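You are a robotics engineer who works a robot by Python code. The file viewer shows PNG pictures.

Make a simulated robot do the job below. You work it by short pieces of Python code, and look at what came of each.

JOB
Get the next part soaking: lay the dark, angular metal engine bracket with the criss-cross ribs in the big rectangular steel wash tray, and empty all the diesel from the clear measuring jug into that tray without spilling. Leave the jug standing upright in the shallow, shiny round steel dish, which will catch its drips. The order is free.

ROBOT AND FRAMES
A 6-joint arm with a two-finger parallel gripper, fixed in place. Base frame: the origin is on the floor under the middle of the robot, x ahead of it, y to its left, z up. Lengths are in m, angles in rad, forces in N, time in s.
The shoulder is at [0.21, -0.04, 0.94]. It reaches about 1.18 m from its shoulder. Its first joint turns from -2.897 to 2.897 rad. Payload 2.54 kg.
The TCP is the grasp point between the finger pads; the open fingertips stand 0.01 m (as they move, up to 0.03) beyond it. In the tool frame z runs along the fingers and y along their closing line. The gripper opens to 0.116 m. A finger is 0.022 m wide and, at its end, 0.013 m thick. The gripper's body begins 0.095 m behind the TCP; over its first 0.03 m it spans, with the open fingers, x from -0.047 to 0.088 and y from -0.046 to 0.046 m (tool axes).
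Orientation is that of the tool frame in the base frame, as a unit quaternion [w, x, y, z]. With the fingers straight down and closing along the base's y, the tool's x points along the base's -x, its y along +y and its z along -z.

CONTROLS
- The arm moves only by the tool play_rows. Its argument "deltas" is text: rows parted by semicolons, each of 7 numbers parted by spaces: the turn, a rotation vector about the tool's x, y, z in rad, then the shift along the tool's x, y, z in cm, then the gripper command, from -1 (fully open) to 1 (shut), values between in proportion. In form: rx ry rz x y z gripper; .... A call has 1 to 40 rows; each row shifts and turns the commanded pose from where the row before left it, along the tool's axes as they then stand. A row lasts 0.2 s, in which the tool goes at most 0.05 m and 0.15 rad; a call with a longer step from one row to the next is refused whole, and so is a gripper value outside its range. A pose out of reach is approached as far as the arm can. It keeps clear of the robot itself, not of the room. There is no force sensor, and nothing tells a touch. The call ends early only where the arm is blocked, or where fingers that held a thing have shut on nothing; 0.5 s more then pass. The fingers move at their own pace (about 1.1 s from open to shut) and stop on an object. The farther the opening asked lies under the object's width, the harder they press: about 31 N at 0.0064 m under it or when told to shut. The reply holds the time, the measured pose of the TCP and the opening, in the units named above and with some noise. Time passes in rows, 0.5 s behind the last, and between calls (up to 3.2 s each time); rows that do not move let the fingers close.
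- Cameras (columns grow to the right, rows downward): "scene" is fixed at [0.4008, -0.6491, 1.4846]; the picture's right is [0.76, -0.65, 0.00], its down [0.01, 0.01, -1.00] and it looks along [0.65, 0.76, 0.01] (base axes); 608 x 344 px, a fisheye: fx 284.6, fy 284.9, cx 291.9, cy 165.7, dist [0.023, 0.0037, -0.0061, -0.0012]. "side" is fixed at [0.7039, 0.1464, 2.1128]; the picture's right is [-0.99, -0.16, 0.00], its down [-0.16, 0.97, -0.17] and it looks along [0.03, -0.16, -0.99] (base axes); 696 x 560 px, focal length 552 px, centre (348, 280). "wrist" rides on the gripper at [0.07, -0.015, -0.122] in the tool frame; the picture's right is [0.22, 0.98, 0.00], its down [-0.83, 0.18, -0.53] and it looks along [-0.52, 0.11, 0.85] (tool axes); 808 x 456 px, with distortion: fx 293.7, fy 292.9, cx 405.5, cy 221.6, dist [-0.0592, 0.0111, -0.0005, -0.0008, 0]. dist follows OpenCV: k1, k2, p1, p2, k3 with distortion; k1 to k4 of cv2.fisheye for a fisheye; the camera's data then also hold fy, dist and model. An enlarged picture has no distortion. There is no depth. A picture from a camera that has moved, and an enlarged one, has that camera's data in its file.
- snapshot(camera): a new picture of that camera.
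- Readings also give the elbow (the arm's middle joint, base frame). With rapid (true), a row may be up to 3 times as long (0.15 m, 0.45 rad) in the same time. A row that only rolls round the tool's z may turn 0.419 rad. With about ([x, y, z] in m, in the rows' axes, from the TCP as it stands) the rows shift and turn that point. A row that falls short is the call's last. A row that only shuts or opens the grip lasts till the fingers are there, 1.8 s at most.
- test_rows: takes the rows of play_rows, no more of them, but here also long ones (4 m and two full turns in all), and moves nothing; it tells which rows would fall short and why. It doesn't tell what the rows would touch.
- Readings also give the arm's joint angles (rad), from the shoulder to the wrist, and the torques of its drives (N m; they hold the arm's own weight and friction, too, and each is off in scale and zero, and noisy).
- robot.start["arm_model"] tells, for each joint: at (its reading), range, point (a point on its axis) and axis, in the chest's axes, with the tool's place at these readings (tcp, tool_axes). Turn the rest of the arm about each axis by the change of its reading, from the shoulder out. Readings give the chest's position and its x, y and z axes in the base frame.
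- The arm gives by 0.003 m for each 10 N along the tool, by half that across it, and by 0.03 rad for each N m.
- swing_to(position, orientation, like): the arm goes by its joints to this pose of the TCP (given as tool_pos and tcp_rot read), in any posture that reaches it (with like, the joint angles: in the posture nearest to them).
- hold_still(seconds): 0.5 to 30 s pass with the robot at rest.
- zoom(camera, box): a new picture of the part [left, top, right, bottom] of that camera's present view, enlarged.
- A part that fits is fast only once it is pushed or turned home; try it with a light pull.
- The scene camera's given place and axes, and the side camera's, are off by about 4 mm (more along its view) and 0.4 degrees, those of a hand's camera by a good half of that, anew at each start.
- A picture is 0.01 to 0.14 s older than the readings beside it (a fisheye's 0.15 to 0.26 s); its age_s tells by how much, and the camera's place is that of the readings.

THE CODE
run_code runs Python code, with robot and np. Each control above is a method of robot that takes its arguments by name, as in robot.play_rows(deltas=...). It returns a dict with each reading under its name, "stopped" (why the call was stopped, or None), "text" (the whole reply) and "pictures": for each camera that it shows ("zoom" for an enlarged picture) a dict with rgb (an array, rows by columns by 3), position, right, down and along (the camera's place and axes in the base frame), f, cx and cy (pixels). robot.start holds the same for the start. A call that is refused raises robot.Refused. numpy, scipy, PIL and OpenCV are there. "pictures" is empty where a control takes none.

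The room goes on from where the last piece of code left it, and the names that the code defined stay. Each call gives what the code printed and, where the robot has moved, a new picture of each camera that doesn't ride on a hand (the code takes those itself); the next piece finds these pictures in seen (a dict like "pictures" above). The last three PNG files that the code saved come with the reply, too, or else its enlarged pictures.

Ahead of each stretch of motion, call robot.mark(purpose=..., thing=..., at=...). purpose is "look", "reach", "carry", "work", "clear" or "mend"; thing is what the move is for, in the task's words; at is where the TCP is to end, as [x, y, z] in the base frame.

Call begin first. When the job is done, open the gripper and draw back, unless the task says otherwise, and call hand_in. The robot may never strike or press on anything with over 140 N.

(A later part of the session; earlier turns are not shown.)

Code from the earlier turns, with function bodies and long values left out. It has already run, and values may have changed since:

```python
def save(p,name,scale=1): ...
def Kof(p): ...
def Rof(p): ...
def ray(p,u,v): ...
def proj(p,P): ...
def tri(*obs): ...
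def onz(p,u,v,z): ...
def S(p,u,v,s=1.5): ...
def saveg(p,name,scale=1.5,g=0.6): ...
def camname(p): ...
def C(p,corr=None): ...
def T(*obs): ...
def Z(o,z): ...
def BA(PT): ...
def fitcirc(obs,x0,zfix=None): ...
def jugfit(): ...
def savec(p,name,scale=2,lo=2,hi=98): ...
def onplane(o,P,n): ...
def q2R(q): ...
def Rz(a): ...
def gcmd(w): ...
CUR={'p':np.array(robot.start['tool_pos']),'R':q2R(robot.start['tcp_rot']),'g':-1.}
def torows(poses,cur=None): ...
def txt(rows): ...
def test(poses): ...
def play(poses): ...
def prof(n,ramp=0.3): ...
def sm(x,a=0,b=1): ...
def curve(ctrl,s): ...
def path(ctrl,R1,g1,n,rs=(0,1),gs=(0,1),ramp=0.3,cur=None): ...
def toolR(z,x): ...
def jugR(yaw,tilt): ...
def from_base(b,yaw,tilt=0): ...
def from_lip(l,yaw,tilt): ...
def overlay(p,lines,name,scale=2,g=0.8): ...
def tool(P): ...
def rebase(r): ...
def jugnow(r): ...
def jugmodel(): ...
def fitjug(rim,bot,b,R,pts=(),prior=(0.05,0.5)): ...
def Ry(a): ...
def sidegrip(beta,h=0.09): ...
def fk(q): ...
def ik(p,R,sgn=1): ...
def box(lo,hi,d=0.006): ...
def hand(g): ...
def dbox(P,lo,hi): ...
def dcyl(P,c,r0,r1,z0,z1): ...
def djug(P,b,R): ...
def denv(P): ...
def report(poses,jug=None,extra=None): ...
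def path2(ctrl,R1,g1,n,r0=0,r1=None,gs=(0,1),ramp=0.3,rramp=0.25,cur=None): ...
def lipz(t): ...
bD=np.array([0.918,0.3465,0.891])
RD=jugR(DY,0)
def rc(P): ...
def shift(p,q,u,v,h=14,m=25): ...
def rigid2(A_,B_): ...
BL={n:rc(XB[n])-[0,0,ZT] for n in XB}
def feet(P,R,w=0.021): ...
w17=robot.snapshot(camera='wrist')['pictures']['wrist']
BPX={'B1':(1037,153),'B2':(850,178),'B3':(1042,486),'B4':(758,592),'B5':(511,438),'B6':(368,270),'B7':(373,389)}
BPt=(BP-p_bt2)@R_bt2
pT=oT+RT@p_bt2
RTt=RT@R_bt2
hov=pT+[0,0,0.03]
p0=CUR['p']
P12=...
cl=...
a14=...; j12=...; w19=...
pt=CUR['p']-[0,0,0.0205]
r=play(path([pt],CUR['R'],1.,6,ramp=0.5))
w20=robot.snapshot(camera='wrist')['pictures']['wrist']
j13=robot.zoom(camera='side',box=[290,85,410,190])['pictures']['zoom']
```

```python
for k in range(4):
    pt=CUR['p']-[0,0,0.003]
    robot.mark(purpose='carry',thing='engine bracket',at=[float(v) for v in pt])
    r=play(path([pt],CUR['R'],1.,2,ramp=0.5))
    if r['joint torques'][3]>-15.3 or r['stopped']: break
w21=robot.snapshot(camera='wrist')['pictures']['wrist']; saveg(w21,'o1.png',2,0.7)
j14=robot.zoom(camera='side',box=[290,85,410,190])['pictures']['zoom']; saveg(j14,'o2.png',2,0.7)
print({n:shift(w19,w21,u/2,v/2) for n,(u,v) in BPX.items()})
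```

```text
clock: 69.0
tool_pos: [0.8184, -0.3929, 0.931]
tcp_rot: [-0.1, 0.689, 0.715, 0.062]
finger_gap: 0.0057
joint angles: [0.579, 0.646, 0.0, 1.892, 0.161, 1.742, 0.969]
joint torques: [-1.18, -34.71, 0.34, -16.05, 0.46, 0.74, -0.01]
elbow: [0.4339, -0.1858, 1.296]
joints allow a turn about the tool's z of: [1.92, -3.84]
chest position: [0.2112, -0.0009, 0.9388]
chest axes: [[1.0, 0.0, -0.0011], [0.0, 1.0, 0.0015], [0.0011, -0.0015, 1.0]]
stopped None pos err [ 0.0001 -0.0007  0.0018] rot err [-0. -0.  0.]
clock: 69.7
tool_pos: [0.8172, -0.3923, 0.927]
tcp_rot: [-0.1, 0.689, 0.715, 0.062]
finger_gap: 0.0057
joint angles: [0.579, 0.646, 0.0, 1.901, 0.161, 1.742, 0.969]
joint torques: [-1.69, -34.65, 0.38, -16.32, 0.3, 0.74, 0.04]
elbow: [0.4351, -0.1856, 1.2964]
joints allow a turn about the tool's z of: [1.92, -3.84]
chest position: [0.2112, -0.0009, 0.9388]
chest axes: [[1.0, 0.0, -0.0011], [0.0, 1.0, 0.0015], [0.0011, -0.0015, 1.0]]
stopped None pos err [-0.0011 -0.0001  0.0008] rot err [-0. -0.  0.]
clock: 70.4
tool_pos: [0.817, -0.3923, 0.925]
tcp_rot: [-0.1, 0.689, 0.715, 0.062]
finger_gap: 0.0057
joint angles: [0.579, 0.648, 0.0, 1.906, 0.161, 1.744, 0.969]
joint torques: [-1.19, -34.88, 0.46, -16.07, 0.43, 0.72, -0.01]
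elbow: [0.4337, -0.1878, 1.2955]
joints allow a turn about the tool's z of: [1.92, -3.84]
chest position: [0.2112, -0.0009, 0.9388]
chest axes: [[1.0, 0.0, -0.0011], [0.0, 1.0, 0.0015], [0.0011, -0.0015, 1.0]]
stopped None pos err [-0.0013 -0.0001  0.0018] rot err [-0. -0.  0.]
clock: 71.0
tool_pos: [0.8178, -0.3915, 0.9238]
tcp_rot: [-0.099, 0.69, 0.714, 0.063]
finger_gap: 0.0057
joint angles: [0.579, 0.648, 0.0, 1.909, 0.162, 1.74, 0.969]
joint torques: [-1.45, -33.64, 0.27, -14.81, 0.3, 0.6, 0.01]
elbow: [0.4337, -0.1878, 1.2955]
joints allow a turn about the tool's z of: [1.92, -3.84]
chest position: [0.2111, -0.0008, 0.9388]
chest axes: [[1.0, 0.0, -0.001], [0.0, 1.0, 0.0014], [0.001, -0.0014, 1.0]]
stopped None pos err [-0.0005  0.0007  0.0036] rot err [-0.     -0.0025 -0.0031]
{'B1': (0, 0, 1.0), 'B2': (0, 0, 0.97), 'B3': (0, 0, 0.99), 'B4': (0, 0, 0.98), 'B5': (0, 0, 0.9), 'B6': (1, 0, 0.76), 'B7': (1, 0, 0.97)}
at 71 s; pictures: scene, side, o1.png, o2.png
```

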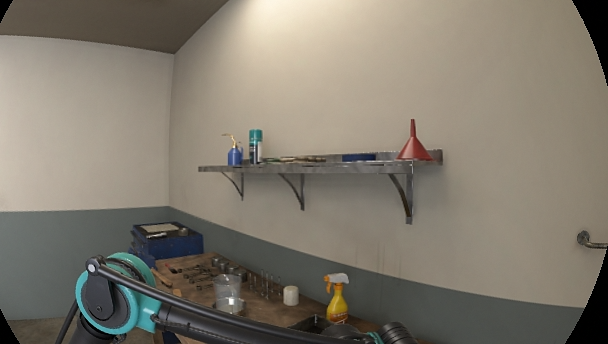

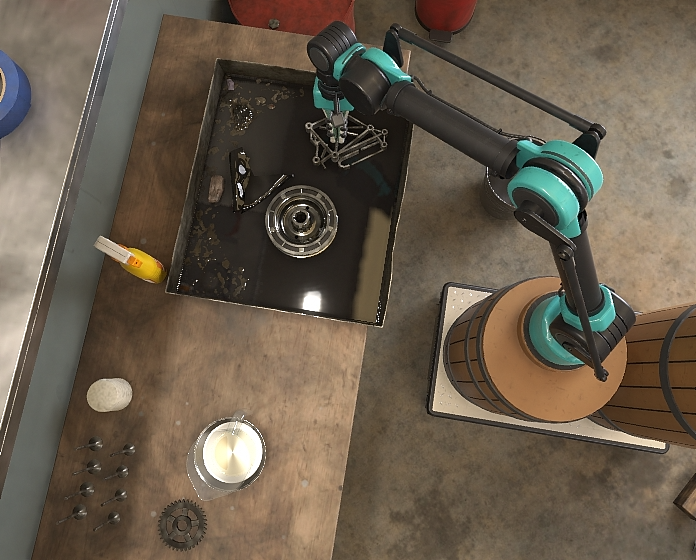

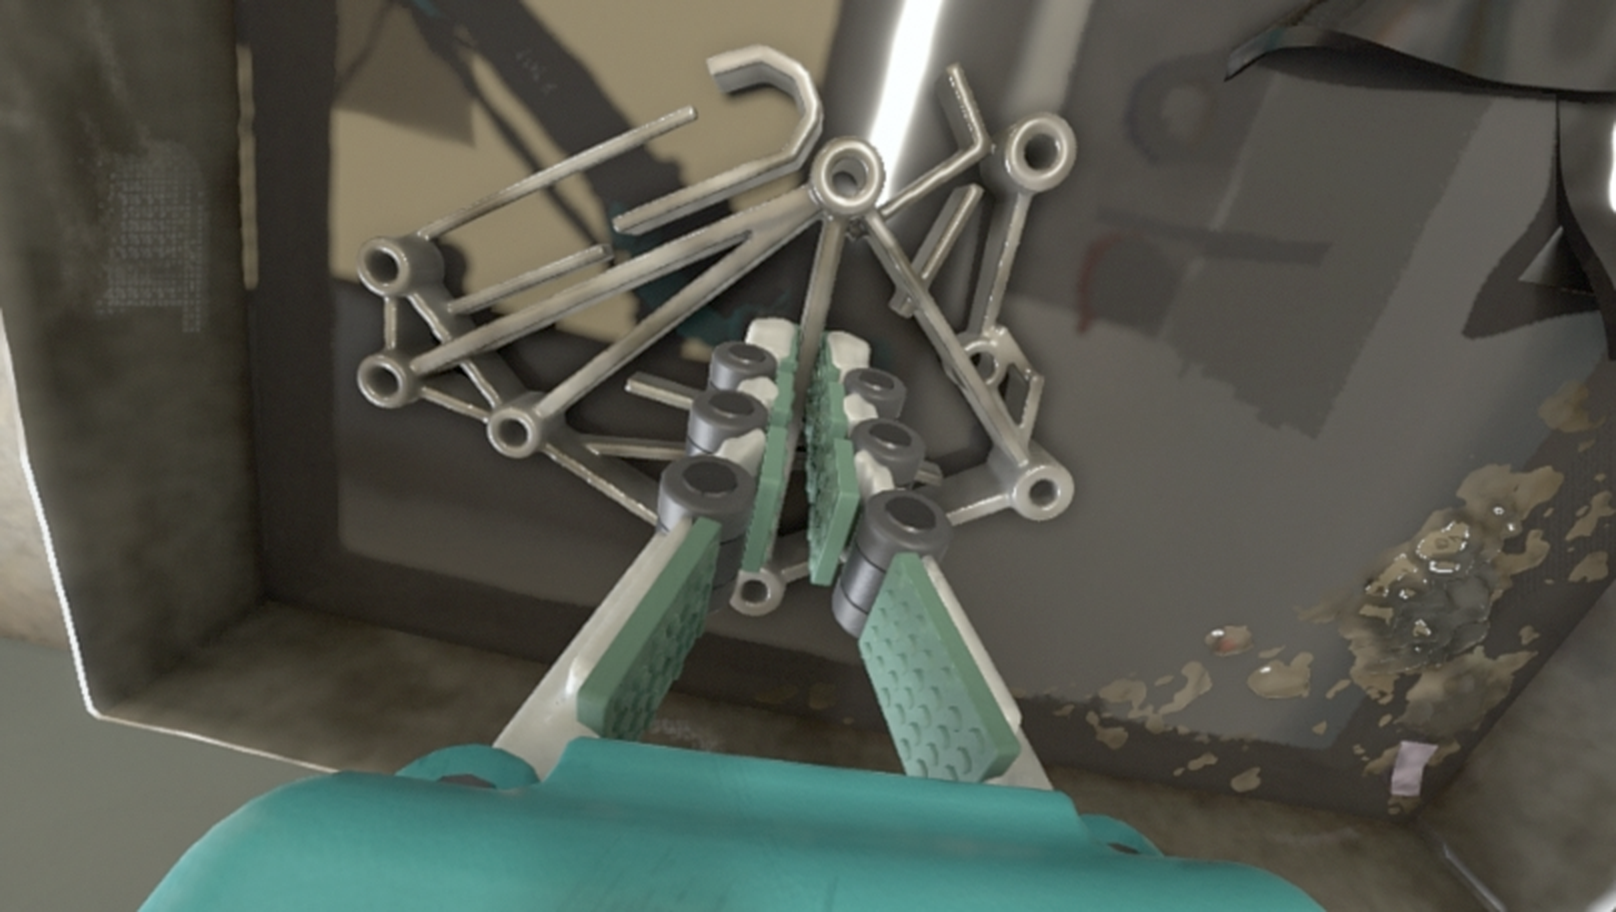

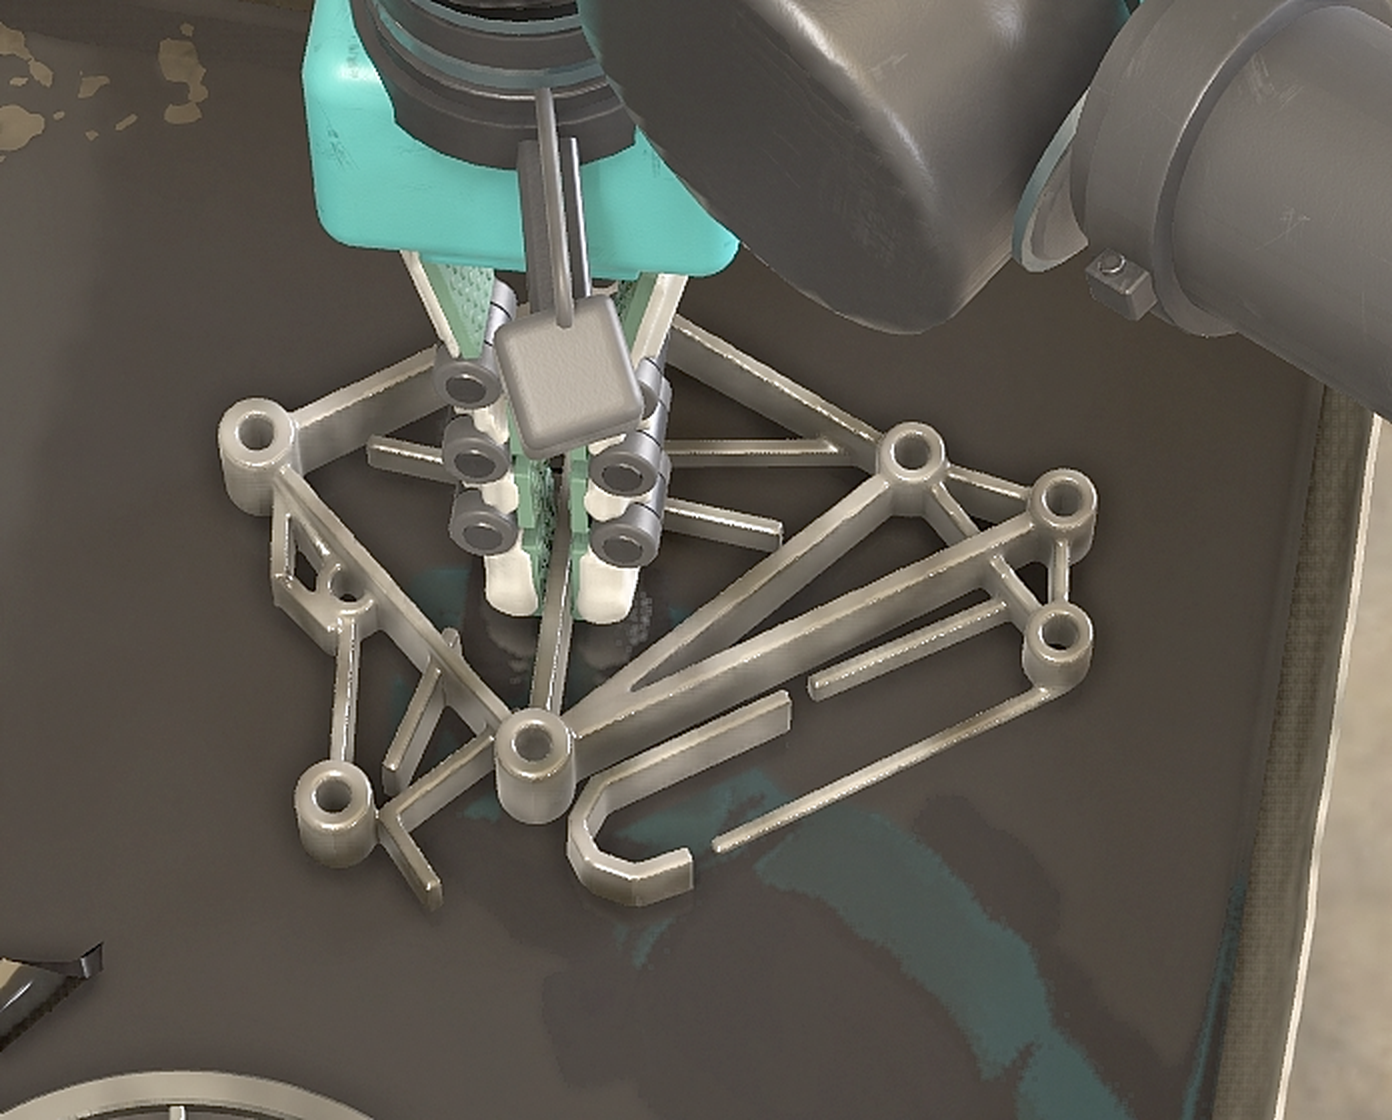

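```python
go=gcmd(0.02); c2=dict(CUR,g=go); p0=CUR['p']; zt_=CUR['R'][:,2]; end=np.array([0.74,-0.385,1.12])
P13=[(p0,CUR['R'],go)]+path2([p0-zt_*0.07,p0-zt_*0.13+[-0.01,0.005,0],end],CUR['R'],-1.,11,gs=(0.3,0.95),ramp=0.4,cur=c2)
test(P13)
robot.mark(purpose='clear',thing='engine bracket',at=[float(v) for v in end])
r=play(P13)
r=robot.hold_still(seconds=1.0); print(r['finger_gap'])
e1=robot.zoom(camera='side',box=[150,40,440,340])['pictures']['zoom']; saveg(e1,'o1.png',2,0.8)
e2_=robot.zoom(camera='scene',box=[165,255,325,344])['pictures']['zoom']; saveg(e2_,'o2.png',2,0.8)
e3=robot.zoom(camera='side',box=[50,310,380,560])['pictures']['zoom']; saveg(e3,'o3.png',2,0.9)
```

```text
12 rows, max step cm 3.43 rad 0.0 every row is in reach
clock: 74.4
tool_pos: [0.7388, -0.3857, 1.1212]
tcp_rot: [-0.101, 0.689, 0.715, 0.062]
finger_gap: 0.116
joint angles: [0.635, 0.415, 0.0, 1.534, 0.154, 1.752, 0.915]
joint torques: [-1.33, -27.89, 0.16, -14.71, 0.19, 0.44, -0.03]
elbow: [0.3553, -0.1423, 1.3491]
joints allow a turn about the tool's z of: [2.094, -3.84]
chest position: [0.211, -0.0007, 0.9388]
chest axes: [[1.0, 0.0, -0.0008], [0.0, 1.0, 0.0012], [0.0008, -0.0012, 1.0]]
stopped None pos err [-0.0012 -0.0007  0.0012] rot err [0.0014 0.0014 0.0001]
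0.116
at 75 s; pictures: scene, side, o1.png, o2.png, o3.png
```

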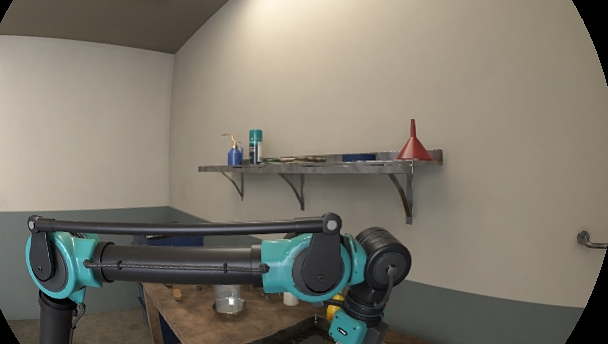

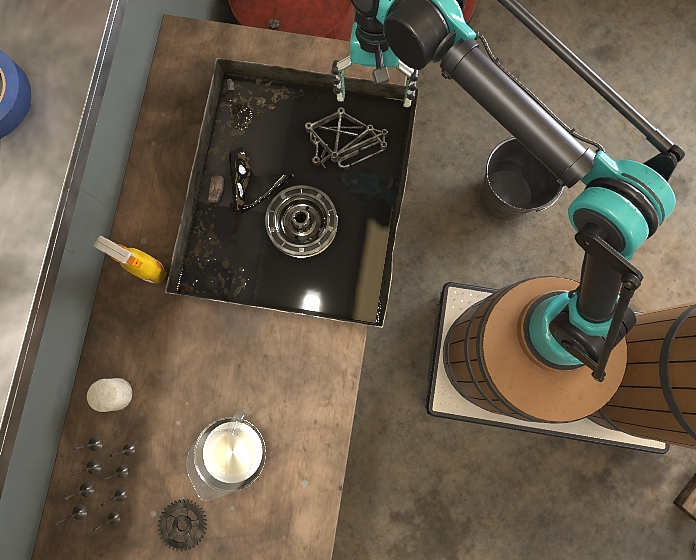

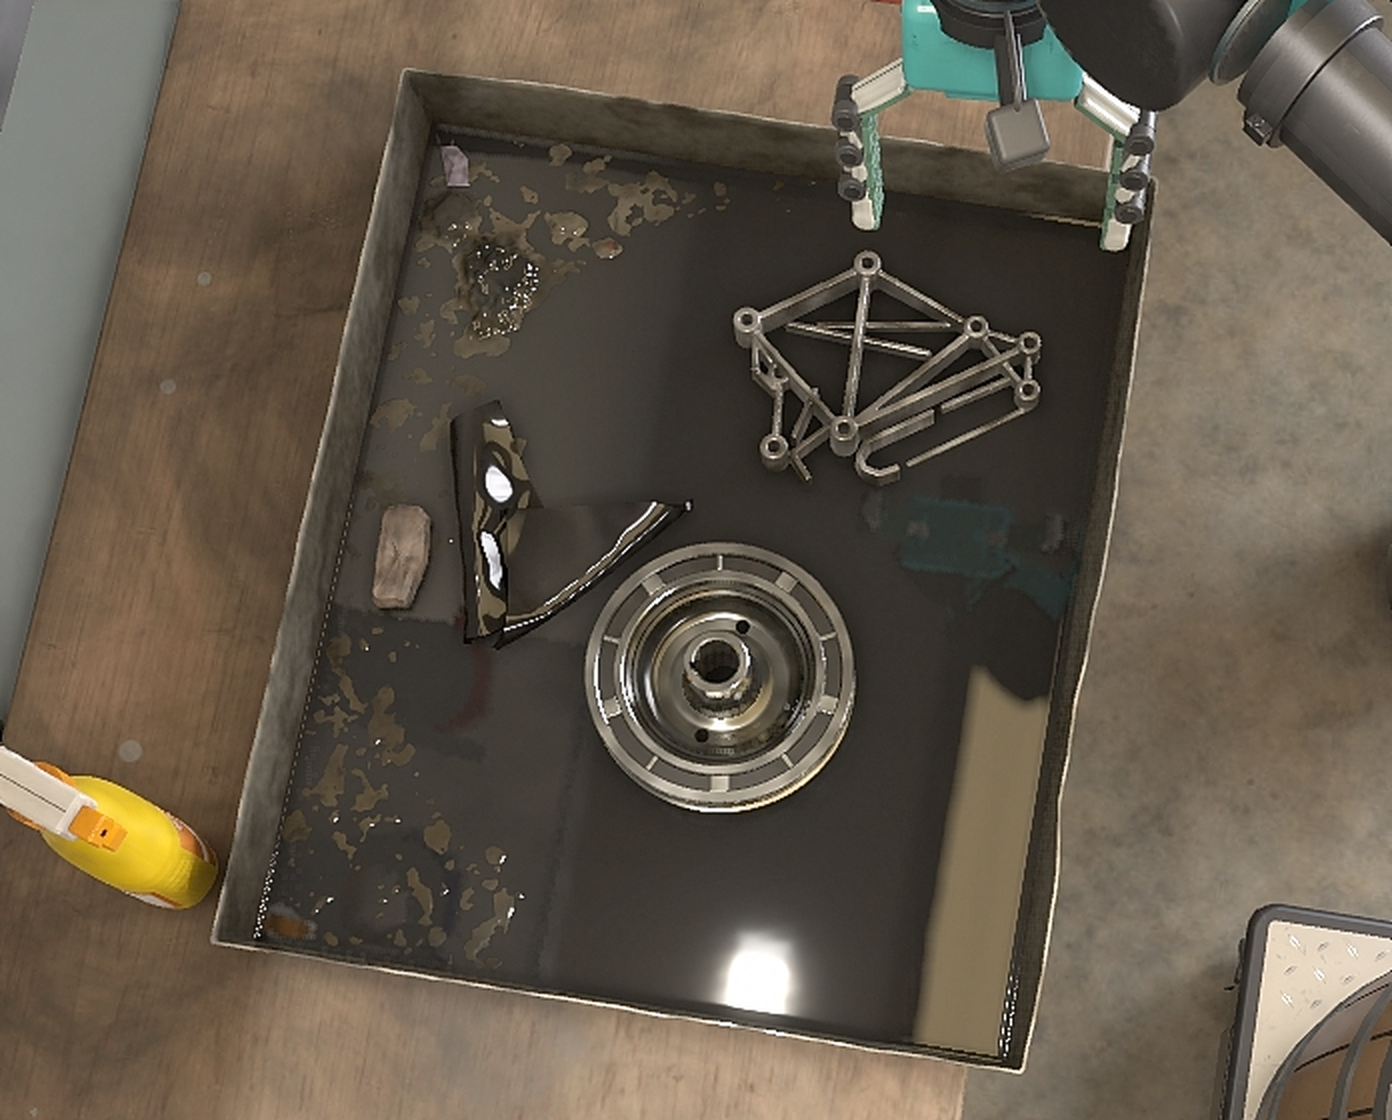

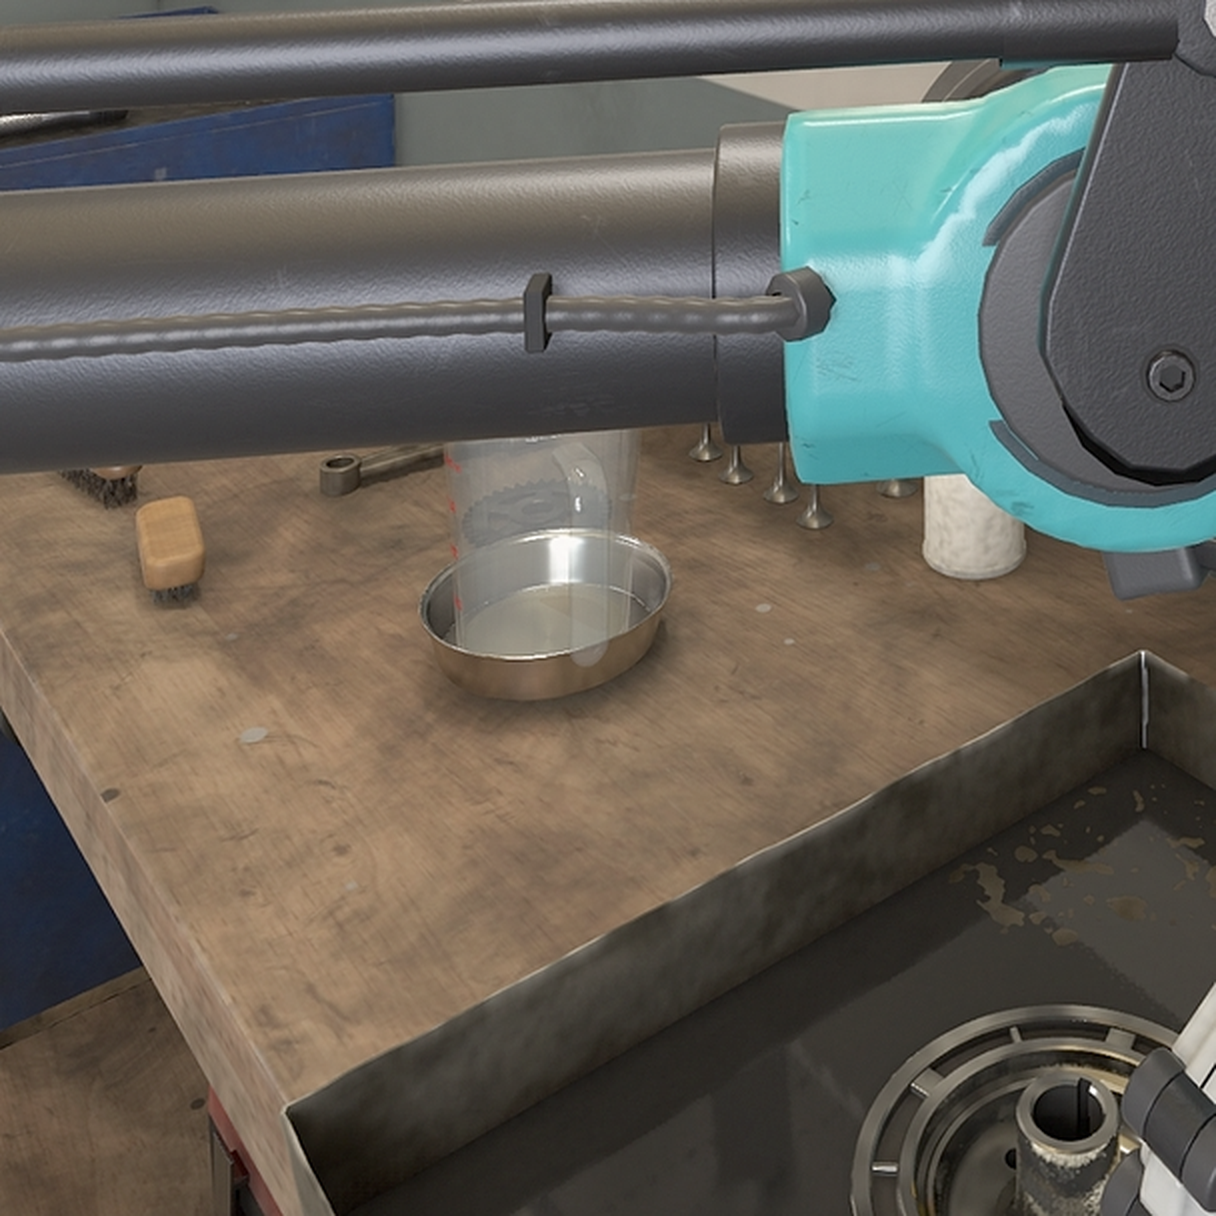

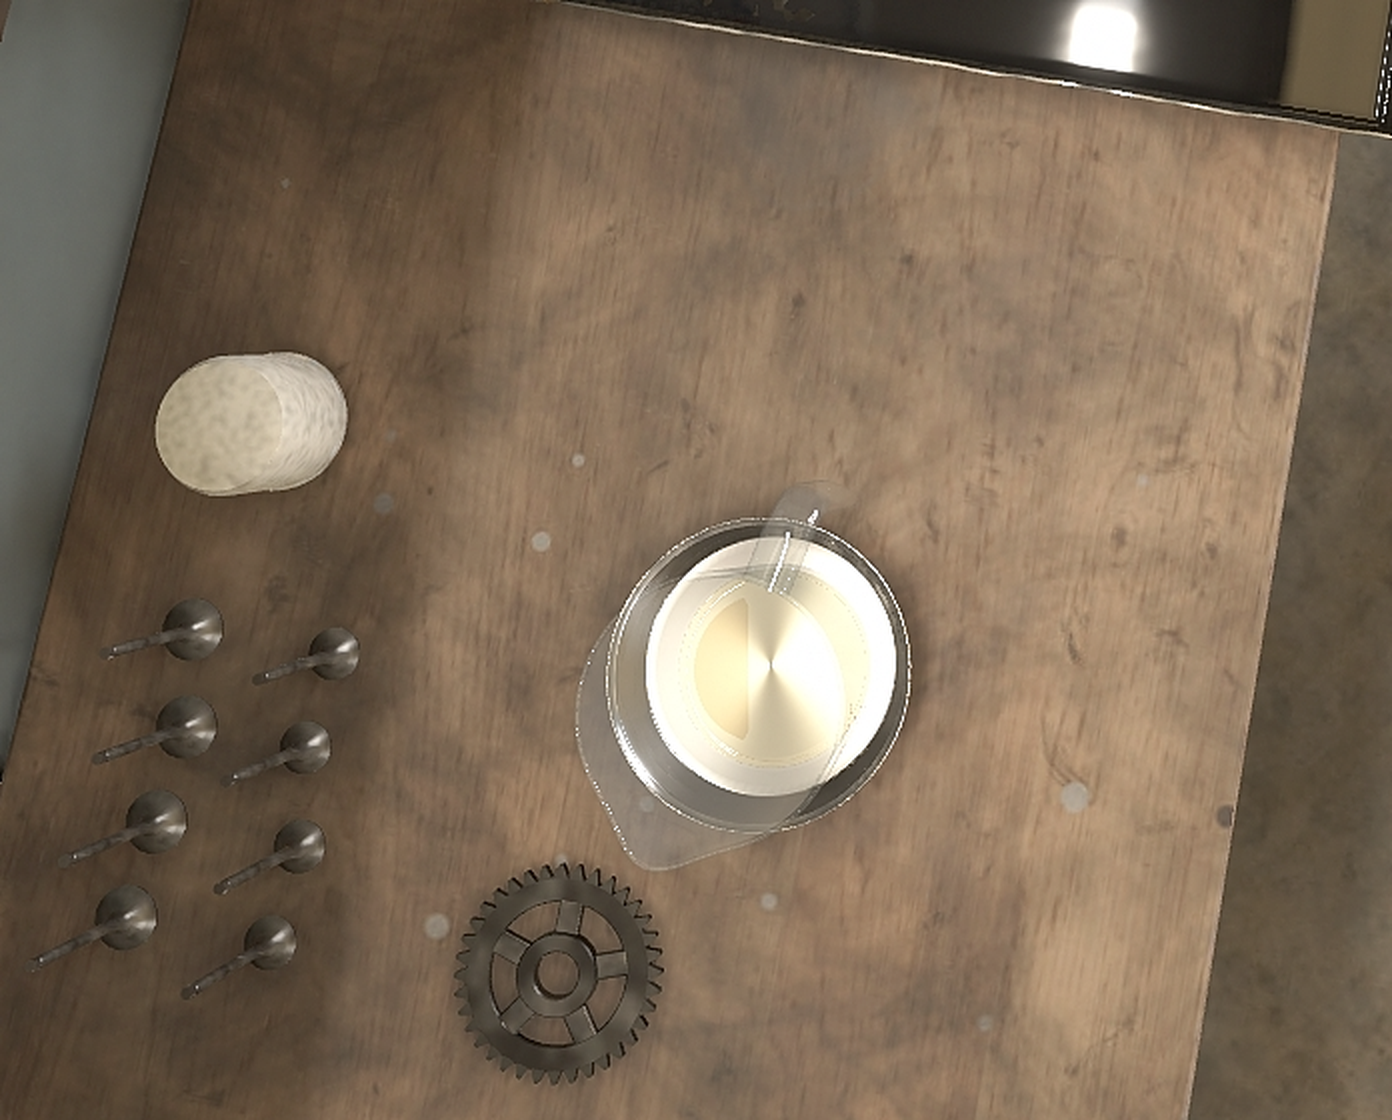

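Request:
hand_in()

```text
Handed in.
```

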